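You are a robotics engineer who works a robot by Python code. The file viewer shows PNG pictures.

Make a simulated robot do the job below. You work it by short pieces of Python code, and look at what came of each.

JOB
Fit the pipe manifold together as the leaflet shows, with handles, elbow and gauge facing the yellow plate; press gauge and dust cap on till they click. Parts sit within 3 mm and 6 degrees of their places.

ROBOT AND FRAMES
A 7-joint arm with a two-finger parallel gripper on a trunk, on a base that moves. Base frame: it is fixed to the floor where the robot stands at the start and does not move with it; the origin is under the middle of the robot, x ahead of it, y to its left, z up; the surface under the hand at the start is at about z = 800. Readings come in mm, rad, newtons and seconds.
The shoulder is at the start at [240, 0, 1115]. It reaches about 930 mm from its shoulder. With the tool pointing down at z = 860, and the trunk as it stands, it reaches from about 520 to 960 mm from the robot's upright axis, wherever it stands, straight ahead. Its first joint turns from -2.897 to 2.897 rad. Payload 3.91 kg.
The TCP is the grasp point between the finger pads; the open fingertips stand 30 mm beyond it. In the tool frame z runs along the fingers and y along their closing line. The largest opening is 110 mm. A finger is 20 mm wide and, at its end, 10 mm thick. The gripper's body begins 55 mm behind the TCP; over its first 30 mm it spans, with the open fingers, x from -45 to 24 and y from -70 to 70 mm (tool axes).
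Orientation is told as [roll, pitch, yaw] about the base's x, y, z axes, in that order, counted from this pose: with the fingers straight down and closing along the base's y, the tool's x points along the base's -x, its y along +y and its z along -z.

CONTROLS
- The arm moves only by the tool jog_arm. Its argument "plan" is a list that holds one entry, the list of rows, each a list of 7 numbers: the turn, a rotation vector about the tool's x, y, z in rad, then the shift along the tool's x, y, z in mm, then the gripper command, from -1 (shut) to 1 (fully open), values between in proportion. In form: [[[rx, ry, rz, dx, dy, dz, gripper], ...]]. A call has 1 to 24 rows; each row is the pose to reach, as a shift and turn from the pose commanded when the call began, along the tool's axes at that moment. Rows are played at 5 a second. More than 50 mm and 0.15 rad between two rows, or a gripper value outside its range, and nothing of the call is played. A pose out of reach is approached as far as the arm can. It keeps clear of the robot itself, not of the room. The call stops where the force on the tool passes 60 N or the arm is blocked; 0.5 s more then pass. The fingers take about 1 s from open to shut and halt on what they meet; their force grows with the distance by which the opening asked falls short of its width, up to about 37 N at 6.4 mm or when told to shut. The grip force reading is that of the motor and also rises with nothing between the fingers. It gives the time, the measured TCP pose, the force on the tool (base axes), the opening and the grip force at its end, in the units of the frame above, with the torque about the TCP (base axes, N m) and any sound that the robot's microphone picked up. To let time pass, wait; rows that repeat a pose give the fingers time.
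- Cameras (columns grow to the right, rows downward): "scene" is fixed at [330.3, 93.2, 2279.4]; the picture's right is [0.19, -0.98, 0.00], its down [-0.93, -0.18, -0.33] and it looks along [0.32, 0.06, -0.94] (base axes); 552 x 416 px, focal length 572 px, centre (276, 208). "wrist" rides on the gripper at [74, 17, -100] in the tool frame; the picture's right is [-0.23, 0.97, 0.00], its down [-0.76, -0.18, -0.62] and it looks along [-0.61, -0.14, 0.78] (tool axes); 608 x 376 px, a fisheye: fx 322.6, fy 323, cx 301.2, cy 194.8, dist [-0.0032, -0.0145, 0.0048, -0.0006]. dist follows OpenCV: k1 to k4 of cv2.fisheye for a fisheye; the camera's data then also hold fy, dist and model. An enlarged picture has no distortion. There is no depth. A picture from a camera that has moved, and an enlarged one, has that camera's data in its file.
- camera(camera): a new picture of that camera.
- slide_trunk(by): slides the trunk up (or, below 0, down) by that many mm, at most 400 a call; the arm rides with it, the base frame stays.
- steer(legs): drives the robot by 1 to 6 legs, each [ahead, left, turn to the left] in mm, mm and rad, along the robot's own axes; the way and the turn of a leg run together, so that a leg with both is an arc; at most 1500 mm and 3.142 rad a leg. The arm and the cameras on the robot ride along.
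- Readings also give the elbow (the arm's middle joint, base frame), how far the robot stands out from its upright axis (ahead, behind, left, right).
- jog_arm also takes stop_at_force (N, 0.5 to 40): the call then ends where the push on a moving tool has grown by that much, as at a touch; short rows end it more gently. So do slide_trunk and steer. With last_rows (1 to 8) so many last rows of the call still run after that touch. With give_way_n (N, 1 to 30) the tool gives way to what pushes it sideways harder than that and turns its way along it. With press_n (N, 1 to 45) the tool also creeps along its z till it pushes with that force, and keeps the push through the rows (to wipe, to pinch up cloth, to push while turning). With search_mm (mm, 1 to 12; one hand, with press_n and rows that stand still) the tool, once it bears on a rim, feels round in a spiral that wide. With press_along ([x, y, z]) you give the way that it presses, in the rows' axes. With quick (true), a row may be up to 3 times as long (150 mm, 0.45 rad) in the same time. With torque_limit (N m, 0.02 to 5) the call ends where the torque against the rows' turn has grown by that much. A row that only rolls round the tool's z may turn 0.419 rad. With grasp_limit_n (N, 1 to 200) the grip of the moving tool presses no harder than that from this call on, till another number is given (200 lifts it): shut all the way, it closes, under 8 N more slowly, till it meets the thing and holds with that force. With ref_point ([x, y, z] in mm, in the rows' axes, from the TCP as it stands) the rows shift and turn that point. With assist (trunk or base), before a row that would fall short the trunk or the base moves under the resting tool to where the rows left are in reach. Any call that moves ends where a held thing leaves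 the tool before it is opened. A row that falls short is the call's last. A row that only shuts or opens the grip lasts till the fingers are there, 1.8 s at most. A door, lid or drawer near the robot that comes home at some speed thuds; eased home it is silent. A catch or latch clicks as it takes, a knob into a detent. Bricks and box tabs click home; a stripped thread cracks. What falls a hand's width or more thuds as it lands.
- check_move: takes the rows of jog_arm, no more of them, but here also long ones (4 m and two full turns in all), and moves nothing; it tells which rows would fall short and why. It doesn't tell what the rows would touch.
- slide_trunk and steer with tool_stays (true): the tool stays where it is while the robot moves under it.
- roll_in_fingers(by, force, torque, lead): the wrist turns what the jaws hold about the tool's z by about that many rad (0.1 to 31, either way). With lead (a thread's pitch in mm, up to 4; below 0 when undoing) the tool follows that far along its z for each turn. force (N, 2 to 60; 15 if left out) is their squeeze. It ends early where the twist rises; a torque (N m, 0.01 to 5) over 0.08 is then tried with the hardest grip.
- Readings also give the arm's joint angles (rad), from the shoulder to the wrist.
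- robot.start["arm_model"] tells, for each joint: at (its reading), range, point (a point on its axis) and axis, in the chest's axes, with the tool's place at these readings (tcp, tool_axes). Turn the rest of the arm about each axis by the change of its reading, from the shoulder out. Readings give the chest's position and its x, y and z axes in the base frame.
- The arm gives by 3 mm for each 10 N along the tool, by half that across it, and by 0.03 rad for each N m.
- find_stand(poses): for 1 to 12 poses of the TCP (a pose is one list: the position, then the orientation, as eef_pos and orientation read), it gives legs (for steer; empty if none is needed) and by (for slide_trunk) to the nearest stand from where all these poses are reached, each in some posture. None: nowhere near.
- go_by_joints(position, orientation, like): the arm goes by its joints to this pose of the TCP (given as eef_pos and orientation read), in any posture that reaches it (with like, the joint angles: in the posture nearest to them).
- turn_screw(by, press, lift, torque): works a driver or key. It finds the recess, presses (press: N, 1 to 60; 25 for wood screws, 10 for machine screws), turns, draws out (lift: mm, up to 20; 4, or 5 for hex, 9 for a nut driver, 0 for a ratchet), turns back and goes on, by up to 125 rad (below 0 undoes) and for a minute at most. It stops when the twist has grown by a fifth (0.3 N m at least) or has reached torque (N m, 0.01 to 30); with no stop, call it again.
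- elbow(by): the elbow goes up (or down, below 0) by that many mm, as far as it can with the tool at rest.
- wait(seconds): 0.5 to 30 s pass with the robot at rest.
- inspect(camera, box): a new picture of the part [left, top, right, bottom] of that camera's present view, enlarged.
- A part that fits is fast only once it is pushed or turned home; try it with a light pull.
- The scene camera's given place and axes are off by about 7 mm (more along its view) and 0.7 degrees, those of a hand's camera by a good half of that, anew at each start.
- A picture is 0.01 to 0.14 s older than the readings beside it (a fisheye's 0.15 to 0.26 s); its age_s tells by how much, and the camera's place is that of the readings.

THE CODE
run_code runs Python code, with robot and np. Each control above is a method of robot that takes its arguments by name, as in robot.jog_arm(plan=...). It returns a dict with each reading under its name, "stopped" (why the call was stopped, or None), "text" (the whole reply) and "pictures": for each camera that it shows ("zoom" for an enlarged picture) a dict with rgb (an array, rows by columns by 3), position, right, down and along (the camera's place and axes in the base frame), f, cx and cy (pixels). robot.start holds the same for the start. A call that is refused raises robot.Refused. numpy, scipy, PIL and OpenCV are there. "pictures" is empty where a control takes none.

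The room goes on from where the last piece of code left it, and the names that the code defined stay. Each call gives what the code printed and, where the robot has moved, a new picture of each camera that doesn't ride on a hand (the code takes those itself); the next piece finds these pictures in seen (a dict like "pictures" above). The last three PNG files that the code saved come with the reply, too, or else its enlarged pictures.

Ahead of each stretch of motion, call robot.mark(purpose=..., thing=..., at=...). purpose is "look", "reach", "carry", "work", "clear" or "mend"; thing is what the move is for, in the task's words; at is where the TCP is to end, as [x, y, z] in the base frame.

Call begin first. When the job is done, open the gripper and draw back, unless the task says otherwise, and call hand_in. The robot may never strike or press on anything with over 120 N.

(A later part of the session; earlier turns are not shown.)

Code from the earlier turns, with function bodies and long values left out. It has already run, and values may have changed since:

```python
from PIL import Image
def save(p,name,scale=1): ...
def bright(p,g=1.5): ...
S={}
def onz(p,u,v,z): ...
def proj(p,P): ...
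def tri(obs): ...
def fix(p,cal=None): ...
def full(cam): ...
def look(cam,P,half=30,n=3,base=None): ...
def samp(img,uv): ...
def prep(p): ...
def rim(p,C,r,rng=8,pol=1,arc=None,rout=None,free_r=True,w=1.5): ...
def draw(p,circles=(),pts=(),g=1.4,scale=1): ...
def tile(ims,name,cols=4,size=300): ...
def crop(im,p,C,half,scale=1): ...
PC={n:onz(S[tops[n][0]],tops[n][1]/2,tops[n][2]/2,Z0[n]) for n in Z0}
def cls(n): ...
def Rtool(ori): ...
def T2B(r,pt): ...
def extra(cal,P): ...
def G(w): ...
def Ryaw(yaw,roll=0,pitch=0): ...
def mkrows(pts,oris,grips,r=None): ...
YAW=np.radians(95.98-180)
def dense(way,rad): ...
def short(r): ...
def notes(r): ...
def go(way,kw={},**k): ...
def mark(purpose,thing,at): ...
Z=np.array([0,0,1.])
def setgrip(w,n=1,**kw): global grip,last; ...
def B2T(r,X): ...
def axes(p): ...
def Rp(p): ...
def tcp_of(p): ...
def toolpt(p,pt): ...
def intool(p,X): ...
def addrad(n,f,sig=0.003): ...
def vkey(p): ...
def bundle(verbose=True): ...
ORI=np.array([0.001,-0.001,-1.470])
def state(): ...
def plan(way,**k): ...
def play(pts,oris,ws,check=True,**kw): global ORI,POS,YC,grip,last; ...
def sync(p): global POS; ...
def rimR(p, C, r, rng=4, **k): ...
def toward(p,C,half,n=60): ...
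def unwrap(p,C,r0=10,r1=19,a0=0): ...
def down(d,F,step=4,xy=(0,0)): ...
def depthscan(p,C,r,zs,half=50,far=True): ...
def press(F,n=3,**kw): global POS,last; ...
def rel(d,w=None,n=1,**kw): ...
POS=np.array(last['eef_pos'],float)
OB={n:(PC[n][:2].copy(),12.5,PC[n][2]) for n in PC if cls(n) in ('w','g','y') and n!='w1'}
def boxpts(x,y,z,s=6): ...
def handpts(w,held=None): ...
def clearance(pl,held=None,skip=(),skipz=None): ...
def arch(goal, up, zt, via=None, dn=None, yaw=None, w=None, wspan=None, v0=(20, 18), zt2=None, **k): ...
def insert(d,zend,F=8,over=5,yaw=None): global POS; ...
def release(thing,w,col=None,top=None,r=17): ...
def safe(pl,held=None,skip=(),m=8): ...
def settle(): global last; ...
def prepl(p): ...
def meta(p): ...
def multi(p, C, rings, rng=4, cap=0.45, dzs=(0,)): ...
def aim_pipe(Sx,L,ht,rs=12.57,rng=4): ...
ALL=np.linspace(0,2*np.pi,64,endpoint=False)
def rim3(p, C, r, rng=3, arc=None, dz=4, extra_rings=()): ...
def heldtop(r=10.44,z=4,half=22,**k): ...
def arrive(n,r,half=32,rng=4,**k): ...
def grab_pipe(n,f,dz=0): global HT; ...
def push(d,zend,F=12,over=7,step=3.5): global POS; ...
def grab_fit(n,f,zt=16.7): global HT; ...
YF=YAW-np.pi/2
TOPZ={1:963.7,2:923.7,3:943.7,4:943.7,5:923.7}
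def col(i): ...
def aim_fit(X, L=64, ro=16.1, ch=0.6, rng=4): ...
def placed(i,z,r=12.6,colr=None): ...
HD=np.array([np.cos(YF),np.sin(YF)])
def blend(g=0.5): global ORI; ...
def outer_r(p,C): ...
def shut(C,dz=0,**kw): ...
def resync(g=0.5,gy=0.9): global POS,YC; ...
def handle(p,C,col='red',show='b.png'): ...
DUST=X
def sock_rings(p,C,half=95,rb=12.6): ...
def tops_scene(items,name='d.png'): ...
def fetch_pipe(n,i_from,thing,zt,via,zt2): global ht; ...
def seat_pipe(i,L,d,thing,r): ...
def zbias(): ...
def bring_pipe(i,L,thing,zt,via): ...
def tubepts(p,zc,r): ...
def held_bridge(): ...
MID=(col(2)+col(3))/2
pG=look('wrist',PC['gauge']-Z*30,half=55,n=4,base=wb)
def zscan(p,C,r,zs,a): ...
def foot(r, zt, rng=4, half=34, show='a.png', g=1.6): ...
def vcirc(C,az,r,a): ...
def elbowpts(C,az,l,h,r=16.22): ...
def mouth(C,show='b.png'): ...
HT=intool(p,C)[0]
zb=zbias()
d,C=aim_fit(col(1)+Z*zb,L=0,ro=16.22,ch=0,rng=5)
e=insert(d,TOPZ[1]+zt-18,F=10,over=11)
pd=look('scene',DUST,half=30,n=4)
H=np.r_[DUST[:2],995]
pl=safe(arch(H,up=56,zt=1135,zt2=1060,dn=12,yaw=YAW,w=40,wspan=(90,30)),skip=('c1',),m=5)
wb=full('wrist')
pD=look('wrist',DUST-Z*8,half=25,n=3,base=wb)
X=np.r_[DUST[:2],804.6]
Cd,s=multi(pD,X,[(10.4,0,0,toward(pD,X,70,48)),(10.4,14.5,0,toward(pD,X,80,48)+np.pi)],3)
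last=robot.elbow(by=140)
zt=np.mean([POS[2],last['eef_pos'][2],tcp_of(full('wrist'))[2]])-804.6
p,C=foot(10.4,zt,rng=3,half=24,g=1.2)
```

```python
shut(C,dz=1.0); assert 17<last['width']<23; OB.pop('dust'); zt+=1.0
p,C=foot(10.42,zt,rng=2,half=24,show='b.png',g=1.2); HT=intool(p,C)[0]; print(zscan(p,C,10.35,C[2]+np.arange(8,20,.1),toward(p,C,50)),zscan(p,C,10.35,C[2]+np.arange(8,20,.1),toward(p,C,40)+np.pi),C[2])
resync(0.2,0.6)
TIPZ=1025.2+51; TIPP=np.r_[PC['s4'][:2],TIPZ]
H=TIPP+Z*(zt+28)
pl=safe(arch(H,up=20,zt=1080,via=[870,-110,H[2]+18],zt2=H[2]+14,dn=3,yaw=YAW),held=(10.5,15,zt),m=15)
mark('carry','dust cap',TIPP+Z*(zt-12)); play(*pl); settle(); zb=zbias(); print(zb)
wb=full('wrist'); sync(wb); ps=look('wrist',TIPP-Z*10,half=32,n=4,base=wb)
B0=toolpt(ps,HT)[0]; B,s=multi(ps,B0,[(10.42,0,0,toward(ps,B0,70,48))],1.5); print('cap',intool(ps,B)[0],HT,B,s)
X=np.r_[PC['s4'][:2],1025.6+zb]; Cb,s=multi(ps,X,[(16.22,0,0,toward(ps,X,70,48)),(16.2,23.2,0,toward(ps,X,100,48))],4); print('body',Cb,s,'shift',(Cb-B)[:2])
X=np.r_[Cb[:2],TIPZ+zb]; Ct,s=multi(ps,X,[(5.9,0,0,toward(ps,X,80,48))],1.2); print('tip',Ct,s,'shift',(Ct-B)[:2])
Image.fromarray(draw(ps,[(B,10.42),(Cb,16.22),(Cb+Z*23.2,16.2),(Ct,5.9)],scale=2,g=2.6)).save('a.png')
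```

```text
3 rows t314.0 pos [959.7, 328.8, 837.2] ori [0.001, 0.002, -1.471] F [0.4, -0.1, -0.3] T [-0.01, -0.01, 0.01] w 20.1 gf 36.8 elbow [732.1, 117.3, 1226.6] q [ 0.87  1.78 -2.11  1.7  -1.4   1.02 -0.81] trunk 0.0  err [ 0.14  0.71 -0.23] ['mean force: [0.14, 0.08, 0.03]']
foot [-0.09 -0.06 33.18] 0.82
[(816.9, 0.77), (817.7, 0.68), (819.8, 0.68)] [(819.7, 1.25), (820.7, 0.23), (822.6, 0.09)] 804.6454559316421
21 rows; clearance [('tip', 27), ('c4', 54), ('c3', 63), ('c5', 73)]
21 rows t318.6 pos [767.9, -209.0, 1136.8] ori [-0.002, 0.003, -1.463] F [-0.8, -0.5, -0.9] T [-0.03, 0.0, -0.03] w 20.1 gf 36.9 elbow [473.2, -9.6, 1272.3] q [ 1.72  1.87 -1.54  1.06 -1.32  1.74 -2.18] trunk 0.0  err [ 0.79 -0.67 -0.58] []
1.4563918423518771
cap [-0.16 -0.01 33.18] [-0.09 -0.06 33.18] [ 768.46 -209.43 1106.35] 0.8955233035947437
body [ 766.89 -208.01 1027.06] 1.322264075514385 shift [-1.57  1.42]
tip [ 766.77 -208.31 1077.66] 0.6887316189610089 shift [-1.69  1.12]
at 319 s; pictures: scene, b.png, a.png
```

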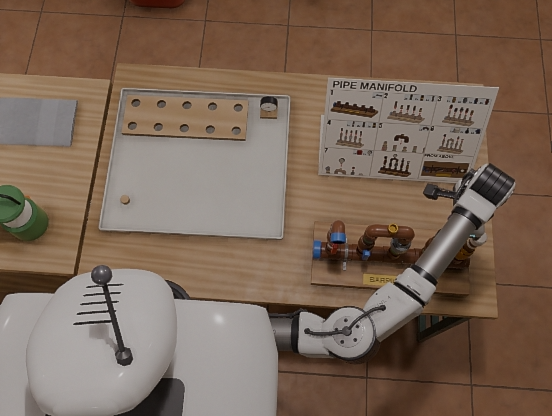

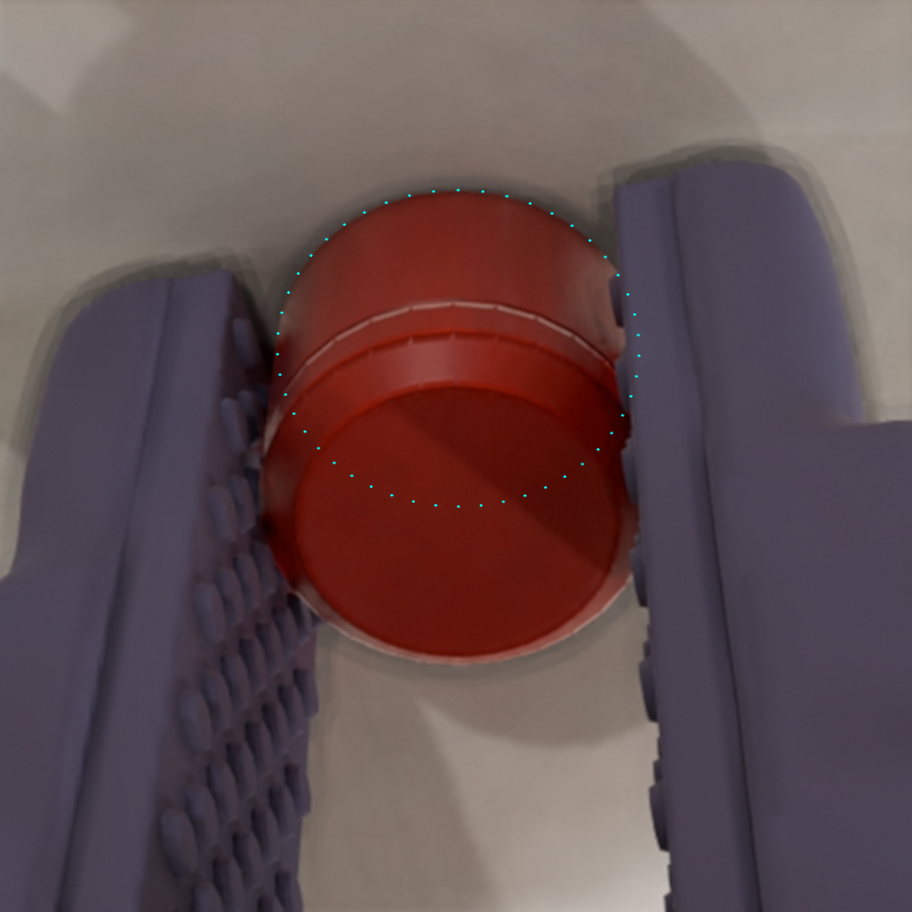

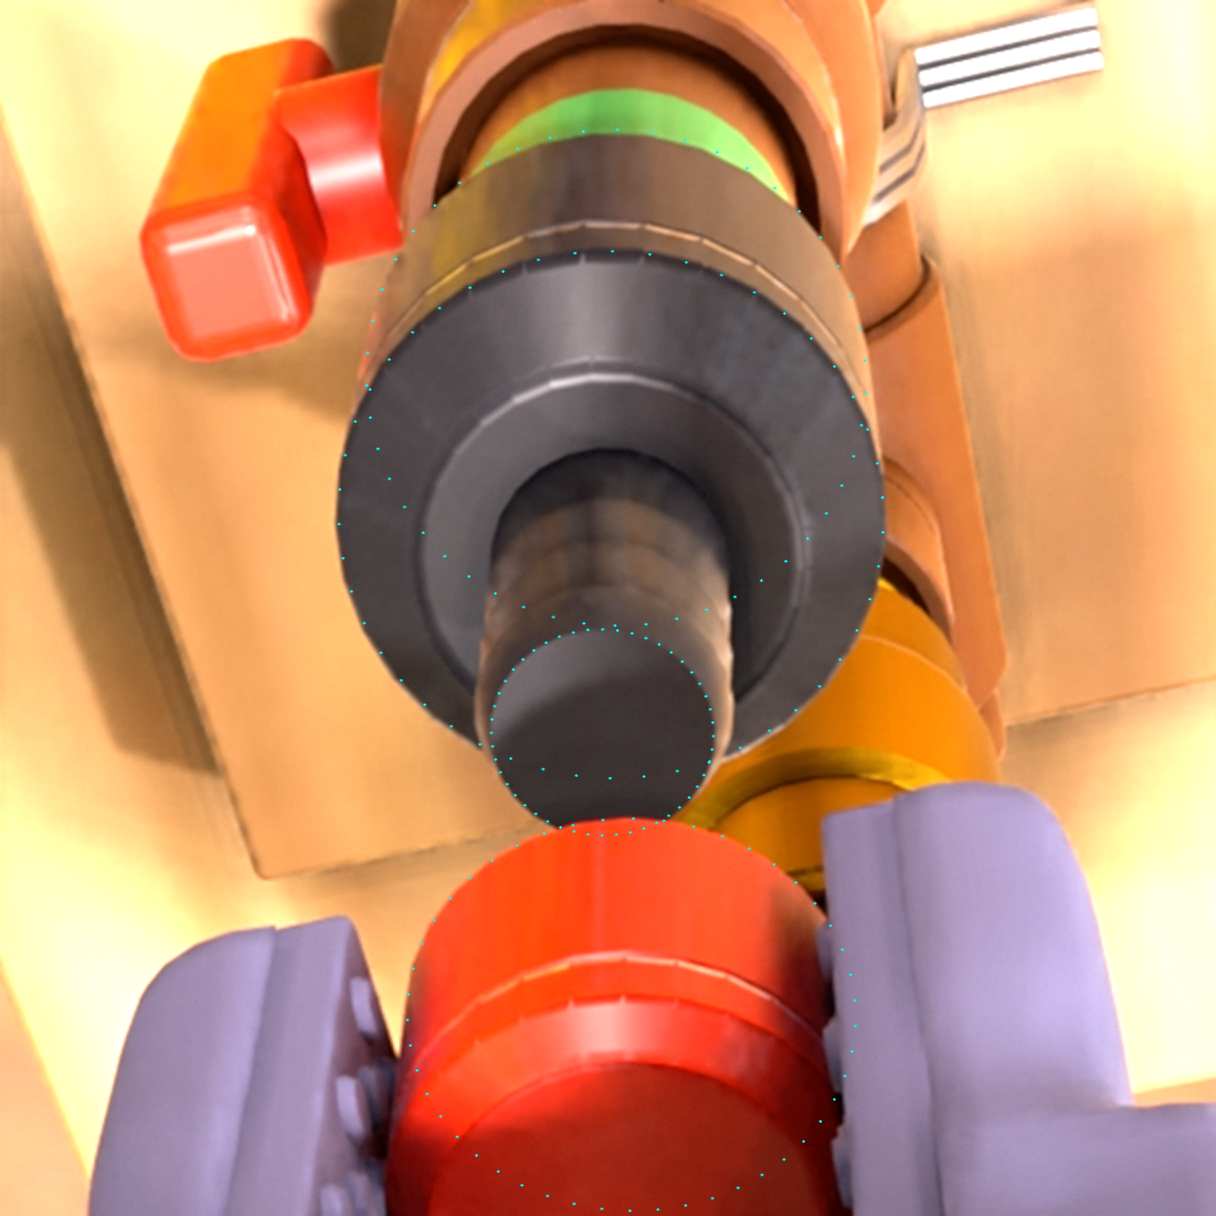

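```python
blend(0.7); POS=POS-Z*zb
zend=TIPZ+zt-12
e=insert([-1.63,1.3],zend,F=7,over=9)
p=look('wrist',TIPP-Z*10,half=35,n=2); save(bright(p,1.8),'a.png',1.4)
```

```text
10 rows t321.7 pos [766.7, -208.7, 1097.3] ori [-0.002, 0.001, -1.463] F [0.6, -0.4, -0.3] T [-0.02, -0.02, -0.03] w 20.1 gf 36.9 elbow [464.6, -16.4, 1252.7] q [ 1.75  1.81 -1.56  1.14 -1.35  1.68 -2.14] trunk 0.0 STOPPED stopped in row 10: the force on the tool changed by as much as was asked; the commanded pose now lies on the row's line, as far along as the tool got err [-0.2  -0.64  8.92] ['heard: snap', "stopped in row 10: the force on the tool changed by as much as was asked; the commanded pose now lies on the row's line, as far along as the tool got"]
seat z 1097.2, expected 1097.4, diff -0.2
at 322 s; pictures: scene, a.png
```

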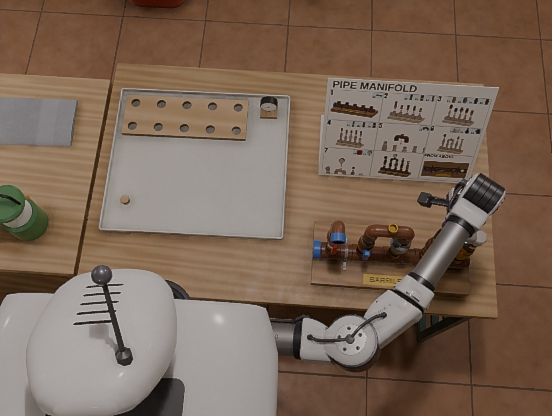

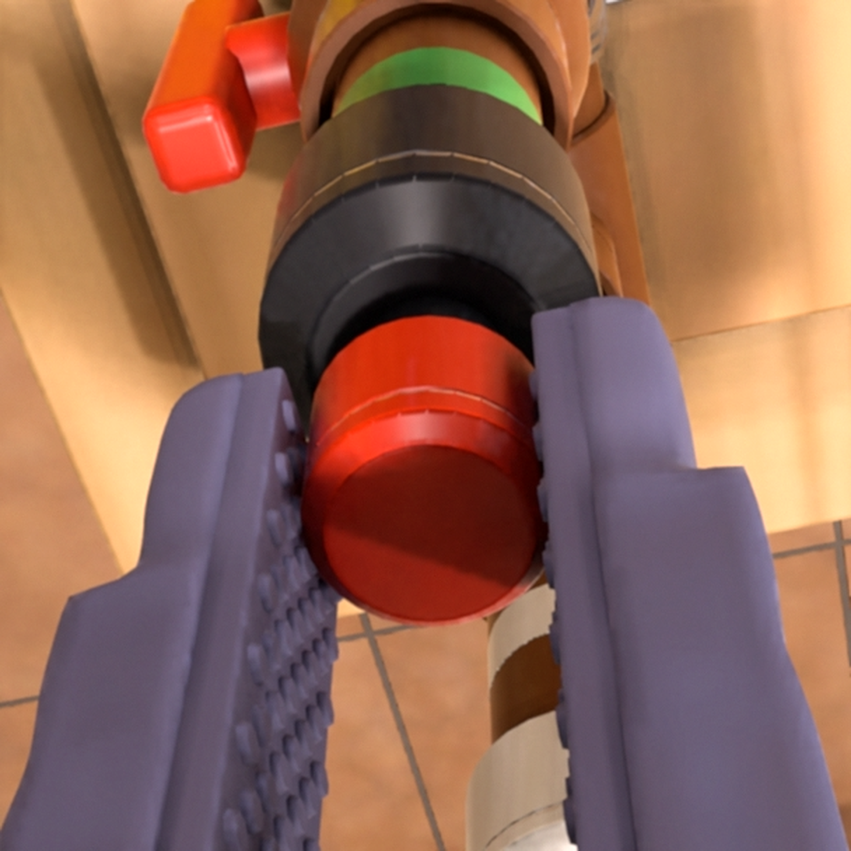

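```python
def barb_in_tool():
    wb=full('wrist'); X=toolpt(wb,[0,0,zt-12+51-0.4])[0]; p=look('wrist',X+Z*20,half=32,n=2,base=wb)
    C,s=multi(p,X,[(16.22,0,0,toward(p,X,70,48)),(16.2,23.2,0,toward(p,X,70,48))],2.5); return intool(p,C)[0],tcp_of(wb)[2],p
b1=barb_in_tool(); print(b1[:2])
mark('work','dust cap',POS+Z*3)
rel([0,0,3.5],n=2); settle(); print(last['text'].split('\n')[3:5])
b2=barb_in_tool(); print(b2[:2])
tile([np.clip(b[2]['rgb']*1.8,0,255).astype(np.uint8) for b in (b1,b2)],'a.png',2,600)
```

```text
(array([ 0.2 ,  0.04, 71.78]), np.float64(1097.0241382225179))
2 rows t322.2 pos [766.1, -208.5, 1100.4] ori [-0.002, 0.001, -1.463] F [0.1, 0.9, 0.3] T [0.03, 0.01, -0.05] w 20.1 gf 36.6 elbow [467.1, -13.5, 1258.4] q [ 1.75  1.82 -1.56  1.14 -1.35  1.69 -2.15] trunk 0.0  err [-0.8  -0.44 -0.26] []
['force: [0.1, -0.1, -0.7]', 'mean force: [0.04, 0.11, 0.04]']
(array([ 0.37,  0.12, 71.78]), np.float64(1100.51664525345))
at 323 s; pictures: scene, a.png
```

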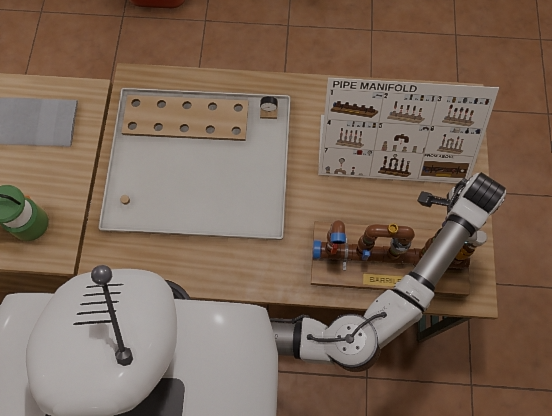

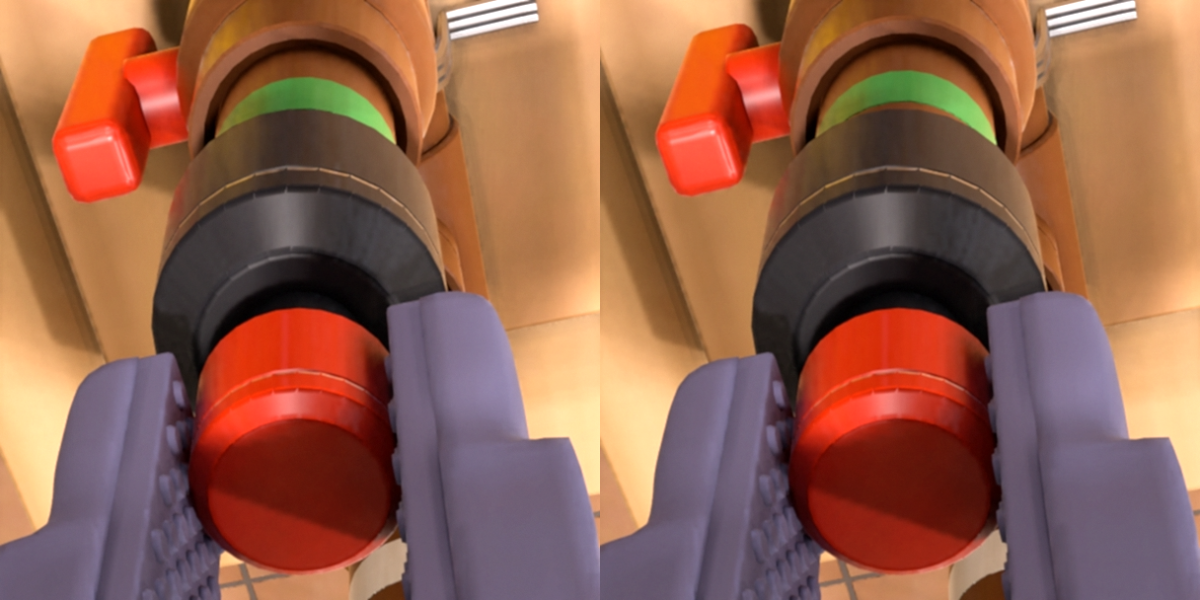

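```python
a=POS.copy(); play([a-Z*k for k in (3.5,7,10.5,14)],[ORI]*4,[0]*4,stop_at_force=8,check=False)
print('z',tcp_of(full('wrist'))[2],last['eef_pos'][2]); assert last['stopped'] and abs(last['eef_pos'][2]-1097.2)<2
release('dust cap',40,'tip',1083,r=11); resync()
pgs=look('scene',PC['gauge']-Z*25,half=40,n=5)
Gc,e=tri([(fix(S['B']),848/2,280/2),(fix(pG),431/1.8,894/1.8)]); print('hub',Gc,e)
def fitdial(ps_,x0,rings):
    def pts(x,r,off,a): 
        u=np.array([np.cos(x[3]),np.sin(x[3]),0]); return vcirc(x[:3]+u*off,x[3],r,a)
    def sc_(x,e):
        s=0
        for p in ps_:
            g=prepl(p); q=fix(p)
            for dr,off,pol,a in rings:
                df=samp(g,proj(q,pts(x,x[4]+dr+e,off,a)))-samp(g,proj(q,pts(x,x[4]+dr-e,off,a)))
                s+=np.tanh((np.linalg.norm(df,axis=-1) if pol==0 else pol*df.sum(-1)/1.7)/1.5).mean()
        return -s
    from scipy.optimize import minimize
    x=np.array(x0,float)
    for e in (1.5,0.6):
        x=minimize(sc_,x,args=(e,),method='Nelder-Mead',options=dict(initial_simplex=np.vstack([x,x+np.diag([1,1,1,.03,.7])]),xatol=1e-3,fatol=1e-5)).x
    return x,pts,-sc_(x,.6)
x,ptsf,s=fitdial([pgs,pG],[*Gc,YF,22.5],[(0,0,-1,ALL)]); print(x[:3],np.degrees(x[3]),x[4],s)
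x1,_,s=fitdial([pgs],x,[(0,0,-1,ALL)]); print('scene only',x1[:3],np.degrees(x1[3]),x1[4],s)
ims=[]
for p in (pgs,pG): ims.append(crop(draw(p,pts=proj(fix(p),np.vstack([ptsf(x,x[4],0,ALL),ptsf(x,25,-20,ALL)])),scale=3,g=1.4),p,x[:3],50,3))
tile(ims,'a.png',2,600)
```

```text
4 rows t324.1 pos [766.9, -207.7, 1097.2] ori [-0.002, 0.001, -1.463] F [0.1, -0.2, 3.0] T [0.02, -0.04, 0.01] w 20.1 gf 37.2 elbow [464.8, -16.6, 1255.6] q [ 1.75  1.81 -1.56  1.14 -1.35  1.68 -2.14] trunk 0.0 STOPPED stopped in row 4: the force on the tool changed by as much as was asked; the commanded pose now lies on the row's line, as far along as the tool got err [-0.    0.36 10.54] ["stopped in row 4: the force on the tool changed by as much as was asked; the commanded pose now lies on the row's line, as far along as the tool got"]
z 1097.0191895940936 1097.2
grip t324.8 pos [766.6, -208.8, 1095.9] ori [-0.002, 0.001, -1.463] F [0.2, -0.6, -0.4] T [-0.03, -0.03, 0.03] w 40.0 gf 0.1 elbow [460.8, -17.9, 1252.9] q [ 1.76  1.81 -1.56  1.14 -1.35  1.68 -2.14] trunk 0.0  ['mean force: [0.07, 0.03, 0.95]', "joints allow a turn about the tool's z of: [3.491, -0.873]"]
hub [1126.91  266.08  849.76] [0.6736764862343521, 0.6736764862344375]
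[1128.02  266.06  848.78] -171.42032955490865 22.09422781632052 1.0115534269672608
scene only [1116.44  264.    869.95] -172.38850780938267 21.863760438190862 0.650710109665648
at 325 s; pictures: scene, a.png
```

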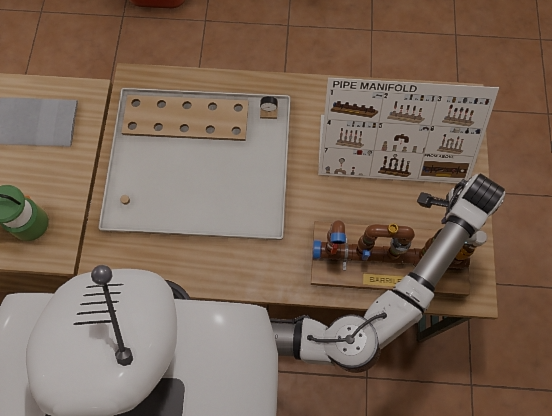

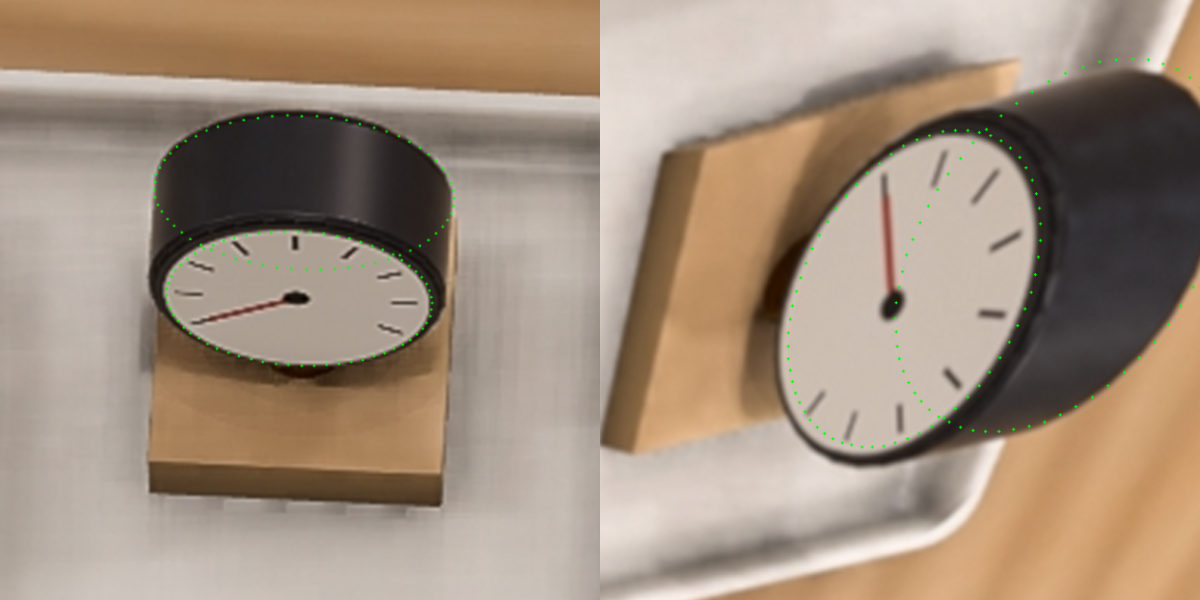

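```python
GB=np.radians(-172.4); GC=np.array([1137.0,267.4,849.0])
OB['gauge']=(GC[:2].copy(),24,874); OB['c4']=(OB['c4'][0],21,1053)
tg=GC+Z*18; a=POS.copy()
pl=plan([a+Z*50,[900,100,1140],np.r_[tg[:2],1060],tg],yaw=GB,w=70,rad=[(24,70),150,(110,120)],span=(50,110),wspan=(60,150),v0=(20,18),vmax=49,acc=24)
safe(pl,skip=('tip','gauge'),m=10); assert len(pl[0])<=24
mark('reach','gauge',tg); play(*pl); settle()
wb=full('wrist'); sync(wb); pg=look('wrist',GC-Z*5,half=50,n=3,base=wb)
Image.fromarray(draw(pg,pts=proj(fix(pg),np.vstack([vcirc(GC+k*np.array([np.cos(GB),np.sin(GB),0]),GB,25,ALL) for k in(-10,10)])),scale=2,g=1.8)).save('a.png')
```

```text
21 rows; clearance [('c4', 12), ('tip', 17), ('boss', 44), ('c3', 49)]
21 rows t329.5 pos [1138.9, 266.5, 865.0] ori [-0.002, -0.002, -3.011] F [-0.1, 0.9, -0.4] T [0.0, 0.0, 0.02] w 69.9 gf 0.1 elbow [790.5, 216.8, 1138.7] q [ 0.55  1.52 -1.86  0.67 -1.37  1.36  0.1 ] trunk 0.0  err [ 1.9 -0.9 -2. ] []
at 330 s; pictures: scene, a.png
```

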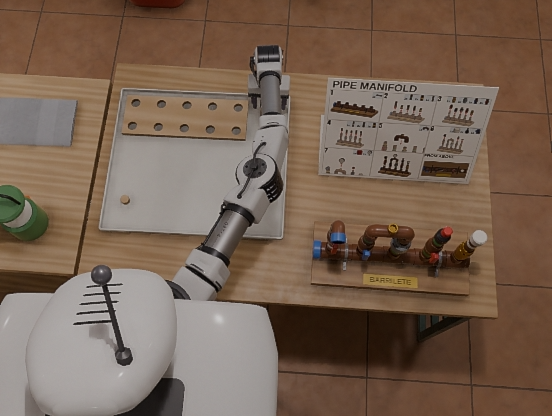

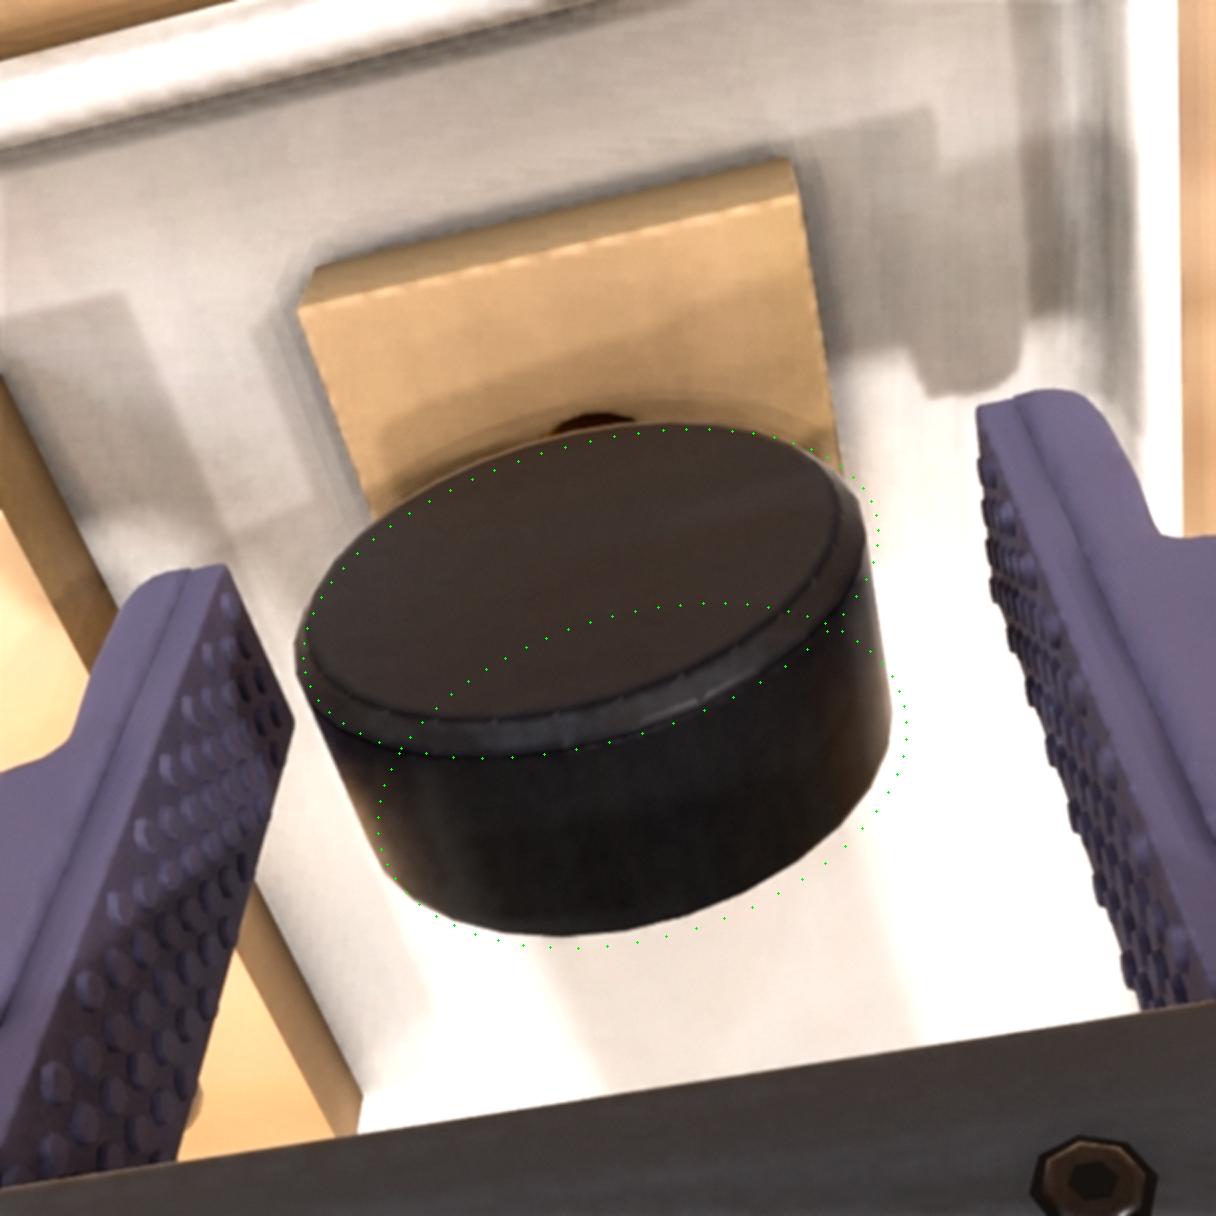

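```python
from scipy.optimize import minimize
def dialcurves(x,geo):
    C,az=x[:3],x[3]; u=np.array([np.cos(az),np.sin(az),0]); R,rb,ob,of=geo
    up=np.radians(np.linspace(35,150,36)); lo=np.radians(np.linspace(195,345,36))
    return [(C-u*ob,az,rb,lo),(C-u*ob,az,rb,up),(C-u*(ob-2),az,R,up),(C+u*of,az,R,np.radians(np.linspace(25,135,36)))]
def fitcase(p,x0,geo,free=False):
    g=prepl(p); q=fix(p)
    def sc_(y,e):
        x=y[:4]; ge=(25,y[4],10,y[5]) if free else geo; s=0
        for k,(c,az,r,a) in enumerate(dialcurves(x,ge)):
            df=samp(g,proj(q,vcirc(c,az,r+e,a)))-samp(g,proj(q,vcirc(c,az,r-e,a)))
            s+=np.tanh(np.linalg.norm(df,axis=-1)/(1.5 if k in(0,3) else .4)).mean()*(1 if k in(0,3) else .6)
        return -s
    y=np.r_[x0,[geo[1],geo[3]] if free else []]
    for e in (1.2,0.6,0.3):
        y=minimize(sc_,y,args=(e,),method='Nelder-Mead',options=dict(initial_simplex=np.vstack([y,y+np.diag(np.r_[[e*.6]*3,.015,[e*.5]*(2 if free else 0)])]),xatol=1e-3,fatol=1e-5,maxiter=3000)).x
    return y,-sc_(y,.3)
y,s=fitcase(pg,[GC[0]+0.5,GC[1]+0.9,GC[2],GB],(25,23,10,8.5),True); print(y[:3],np.degrees(y[3]),y[4:],s,intool(pg,y[:3]))
GEO=(25,y[4],10,y[5])
Image.fromarray(draw(pg,pts=proj(fix(pg),np.vstack([vcirc(*c) for c in dialcurves(y,GEO)])),scale=2,g=2.2)).save('a.png')
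print('block corners',[intool(pg,onz(fix(pg),u_/2,v_/2,816.5))[0] for u_,v_ in ((298,311),(798,197))])
```

```text
[1137.15  268.92  846.17] -172.37331239726737 [23.64 11.39] 1.909919454180237 [[-0.72 -1.53 19.  ]]
block corners [array([ 25.24, -25.41,  48.71]), array([25.13, 23.83, 48.55])]
at 330 s; pictures: a.png
```

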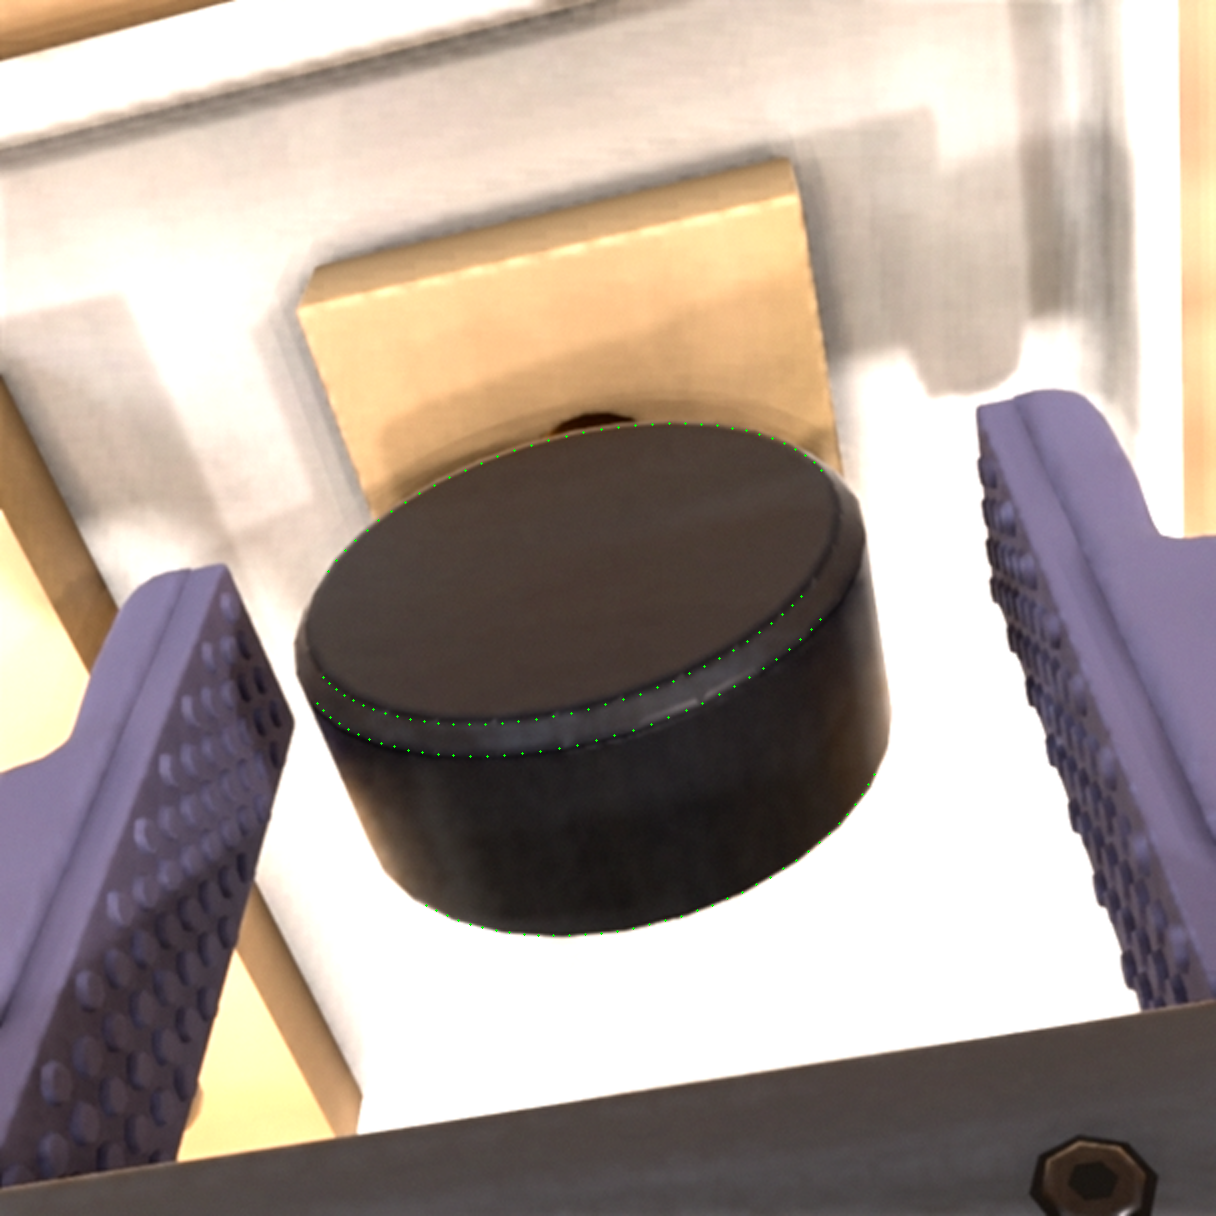

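```python
blend(0.5); shut(toolpt(pg,[-0.3,-1.3,0])[0]); print('width',last['width']); assert 45<last['width']<51
wb=full('wrist'); pg=look('wrist',GC-Z*5,half=50,n=3,base=wb); y2,s=fitcase(pg,[*toolpt(pg,[-0.4,0,19])[0],GB],GEO); print(intool(pg,y2[:3]),np.degrees(y2[3]),s)
zt=np.mean([POS[2],last['eef_pos'][2],tcp_of(wb)[2]])-804.2; print('stem end',zt)
OB.pop('gauge'); resync(0.2,0.6)
BOSS=np.r_[MID[:2],1023.2+48.6]
H=BOSS+Z*(zt+36); a=POS.copy()
pl=plan([a+Z*190,[930,120,H[2]+16],H+Z*14,H],yaw=YF+np.radians(0.2),rad=[(150,100),140,(100,11)],span=(60,20),v0=(22,16),vmax=48,acc=23)
safe(pl,held=(26,-6,zt),m=15); assert len(pl[0])<=24
mark('carry','gauge',BOSS+Z*(zt-14)); play(*pl); settle(); zb=zbias(); print(zb)
wb=full('wrist'); sync(wb); ps=look('wrist',BOSS+Z*20,half=30,n=4,base=wb)
B0=toolpt(ps,[-0.3,0,zt])[0]
Image.fromarray(draw(ps,[(B0,7),(BOSS+Z*zb,8.45)],scale=2,g=2)).save('a.png')
```

```text
3 rows t331.5 pos [1137.1, 268.4, 864.7] ori [-0.002, 0.0, -3.011] F [-0.9, 0.6, 0.5] T [0.0, -0.03, -0.01] w 48.5 gf 37.4 elbow [790.5, 216.8, 1138.7] q [ 0.55  1.52 -1.86  0.67 -1.37  1.36  0.11] trunk 0.0  err [-0.53 -0.28 -0.46] ['mean force: [-0.06, 0.22, -0.08]']
width 48.5
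[[-0.6  -0.47 19.16]] -172.53970987141844 1.9884784688046948
stem end 61.38546279043919
19 rows; clearance [('boss', 38), ('c2', 47), ('c3', 47), ('bm1', 47)]
19 rows t335.8 pos [754.8, -87.9, 1171.3] ori [0.003, 0.001, -3.035] F [-0.1, 0.6, -0.9] T [0.01, -0.01, -0.03] w 48.5 gf 37.4 elbow [413.1, -3.1, 1288.6] q [ 1.9   1.89 -1.35  1.56 -1.25  1.78 -0.25] trunk 0.0  err [0.74 1.31 2.11] []
0.6182196546606065
at 336 s; pictures: scene, a.png
```

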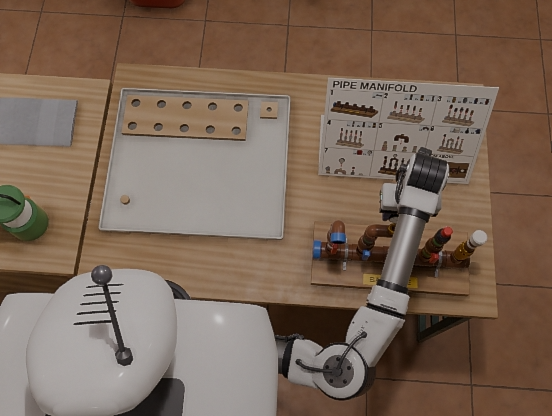

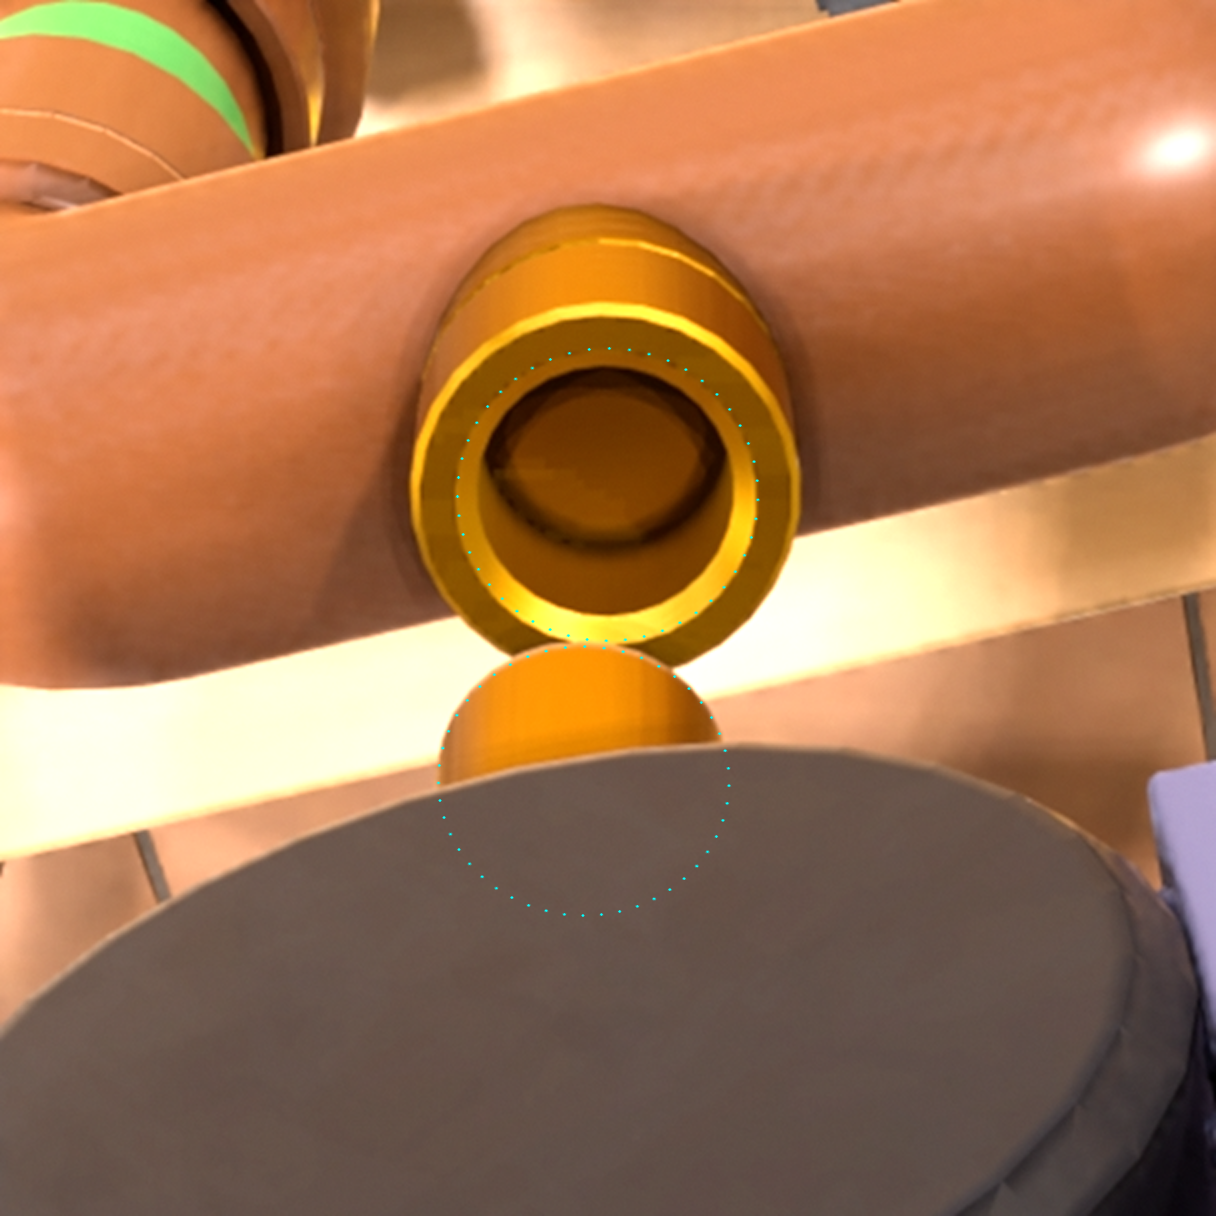

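```python
X=BOSS+Z*zb; a=toward(ps,X,150,64)
Cq,s=multi(ps,X,[(8.45,0,0,a),(10.3,0,0,a),(7.15,-1.9,1,a)],2); fq=rim(ps,Cq-Z*1.9,7.15,rng=0,w=0.4); print('port',Cq,s,fq['C'],fq['r'])
B,s=multi(ps,B0+Z*0.5,[(6.95,0,0,toward(ps,B0,75,48))],1.5); fb=rim(ps,B,6.95,rng=0,pol=0,arc=toward(ps,B0,80,48),w=0.4); print('stem',intool(ps,B)[0],s,'free r',fb['r'],intool(ps,fb['C'])[0])
print('floor',depthscan(ps,fq['C'],7.1,np.arange(-20,-5,.1),40))
d=(Cq-B)[:2]; print('shift',d)
Image.fromarray(draw(ps,[(B,6.95),(Cq,8.45),(fq['C'],fq['r'])],scale=2,g=1.6)).save('a.png')
assert np.linalg.norm(d)<4
blend(0.7); POS=POS-Z*zb
zend=BOSS[2]+zt-12
e=insert(d,zend,F=8,over=10)
p=look('wrist',BOSS+Z*10,half=45,n=2); save(bright(p,1.6),'b.png',1.4)
```

```text
port [ 753.8   -89.05 1072.42] 2.2801891417308546 [ 753.59  -89.04 1070.52] 7.251782655792031
stem [-0.05 -0.03 60.89] 0.9499923736737085 free r 6.90589140795149 [ 0.25  0.07 60.89]
floor [(-8.7, 1.57), (-12.6, 1.29), (-11.3, 1.29)]
shift [-1.08 -1.08]
12 rows t339.2 pos [753.6, -89.6, 1122.8] ori [0.002, 0.002, -3.036] F [-0.1, 0.8, 2.2] T [0.06, -0.01, -0.02] w 48.5 gf 37.1 elbow [405.5, -11.3, 1263.9] q [ 1.92  1.83 -1.4   1.62 -1.3   1.72 -0.23] trunk 0.0 STOPPED stopped in row 12: the force on the tool changed by as much as was asked; the commanded pose now lies on the row's line, as far along as the tool got err [-0.05 -0.7  11.61] ['heard: snap', "stopped in row 12: the force on the tool changed by as much as was asked; the commanded pose now lies on the row's line, as far along as the tool got"]
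seat z 1122.9, expected 1121.2, diff 1.7
at 339 s; pictures: scene, a.png, b.png
```

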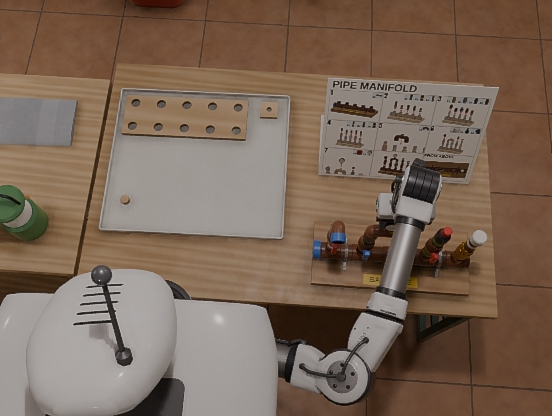

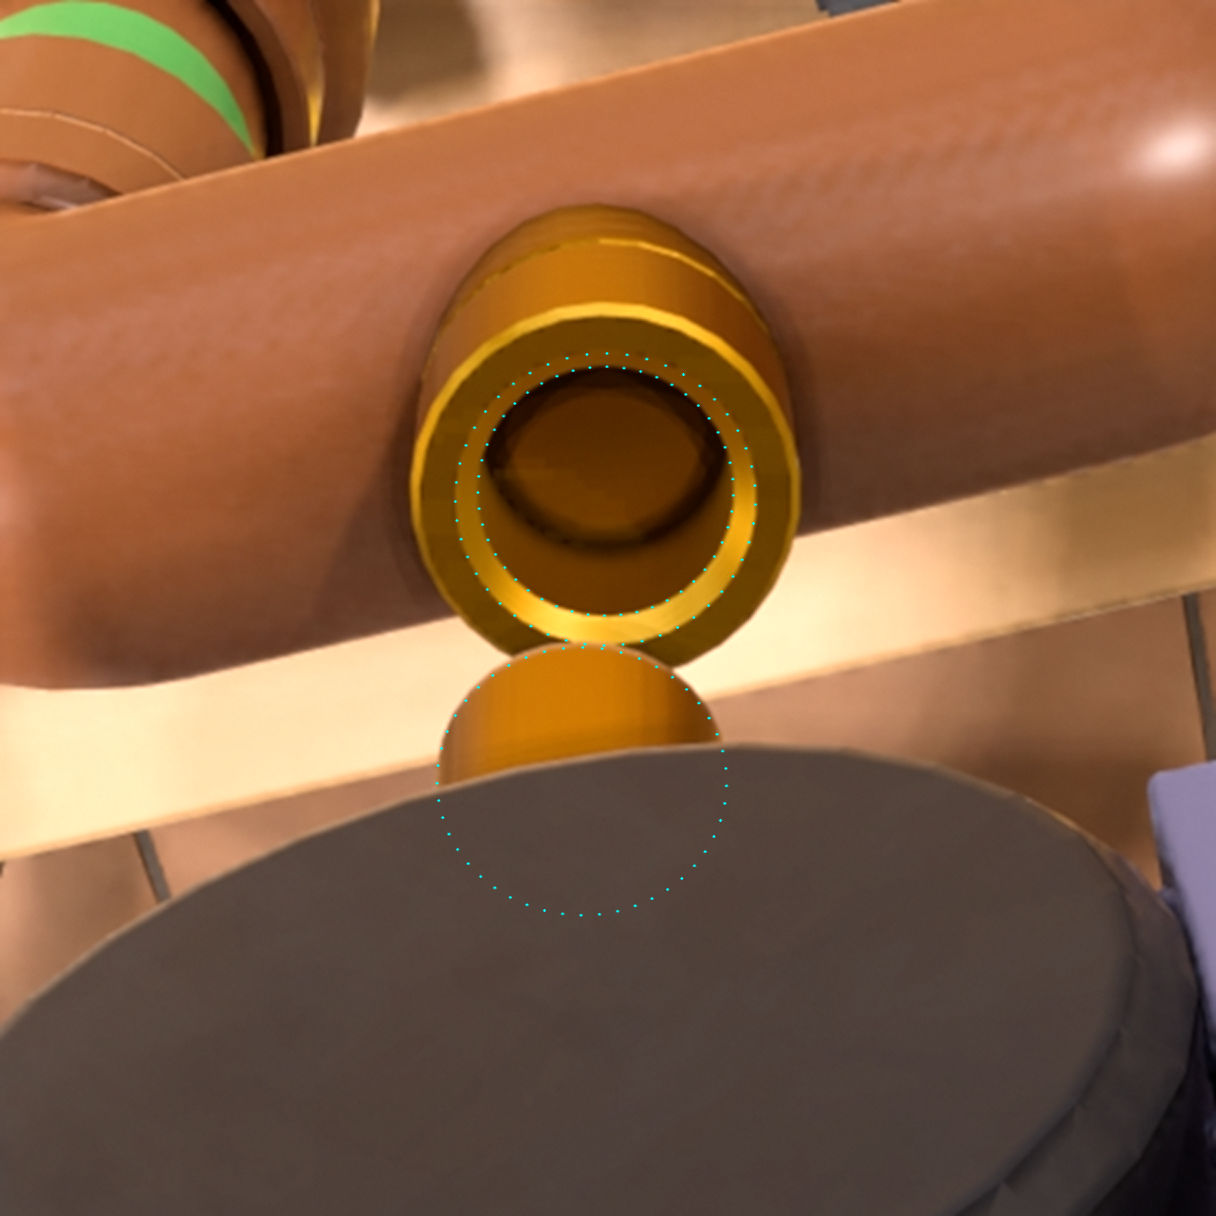

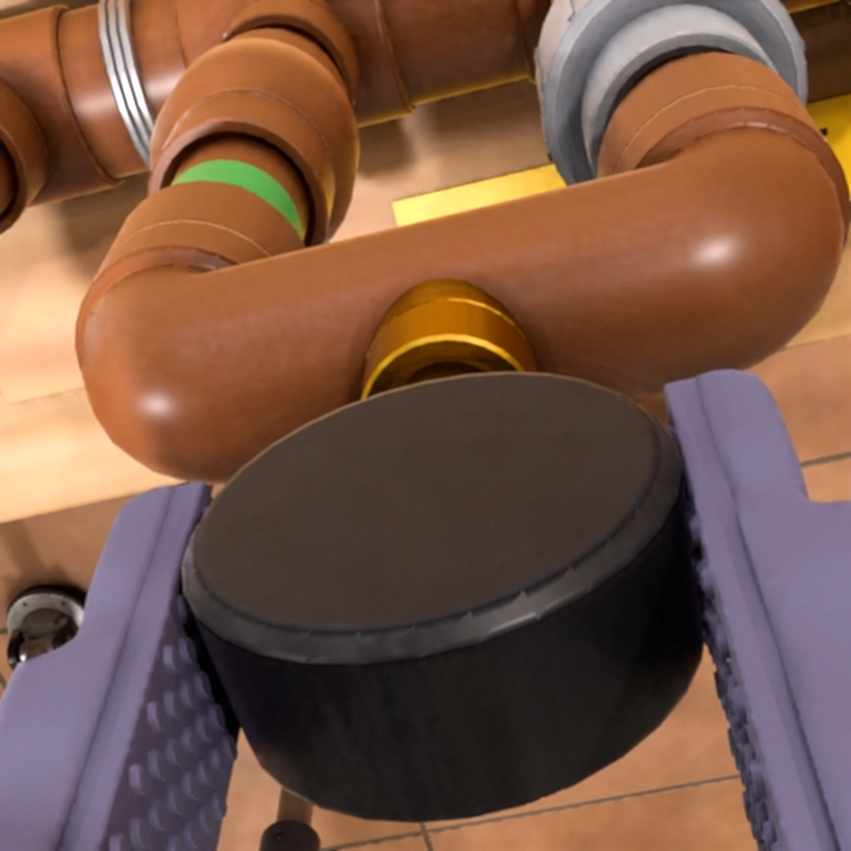

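```python
def boss_in_tool():
    wb=full('wrist'); X=toolpt(wb,[-0.1,0,50])[0]; p=look('wrist',X,half=40,n=2,base=wb)
    s=zscan(p,X,10.3,X[2]+np.arange(-5,5,.1),toward(p,X,40)); return [(float(round(tcp_of(p)[2]-z,1)),v) for z,v in s],float(tcp_of(wb)[2]),p
b1=boss_in_tool(); print(b1[:2])
mark('work','gauge',POS+Z*3)
rel([0,0,3.8],n=2); settle(); print(last['text'].split('\n')[3:5])
b2=boss_in_tool(); print(b2[:2])
tile([np.clip(b[2]['rgb']*1.6,0,255).astype(np.uint8) for b in (b1,b2)],'a.png',2,600)
```

```text
([(52.0, 1.52), (54.1, 1.16), (46.0, 0.37)], 1122.9663372633875)
2 rows t339.8 pos [753.6, -89.3, 1124.7] ori [0.002, 0.002, -3.036] F [0.1, -0.5, -2.1] T [0.01, 0.01, -0.02] w 48.5 gf 37.2 elbow [405.1, -12.8, 1264.5] q [ 1.92  1.83 -1.4   1.62 -1.3   1.72 -0.23] trunk 0.0  err [-0.05 -0.4  -1.98] []
['force: [0.4, -0.7, -0.9]', 'mean force: [0.09, 0.26, -1.28]']
([(52.0, 1.49), (54.1, 1.14), (46.0, 0.37)], 1125.745760519407)
at 340 s; pictures: scene, a.png
```

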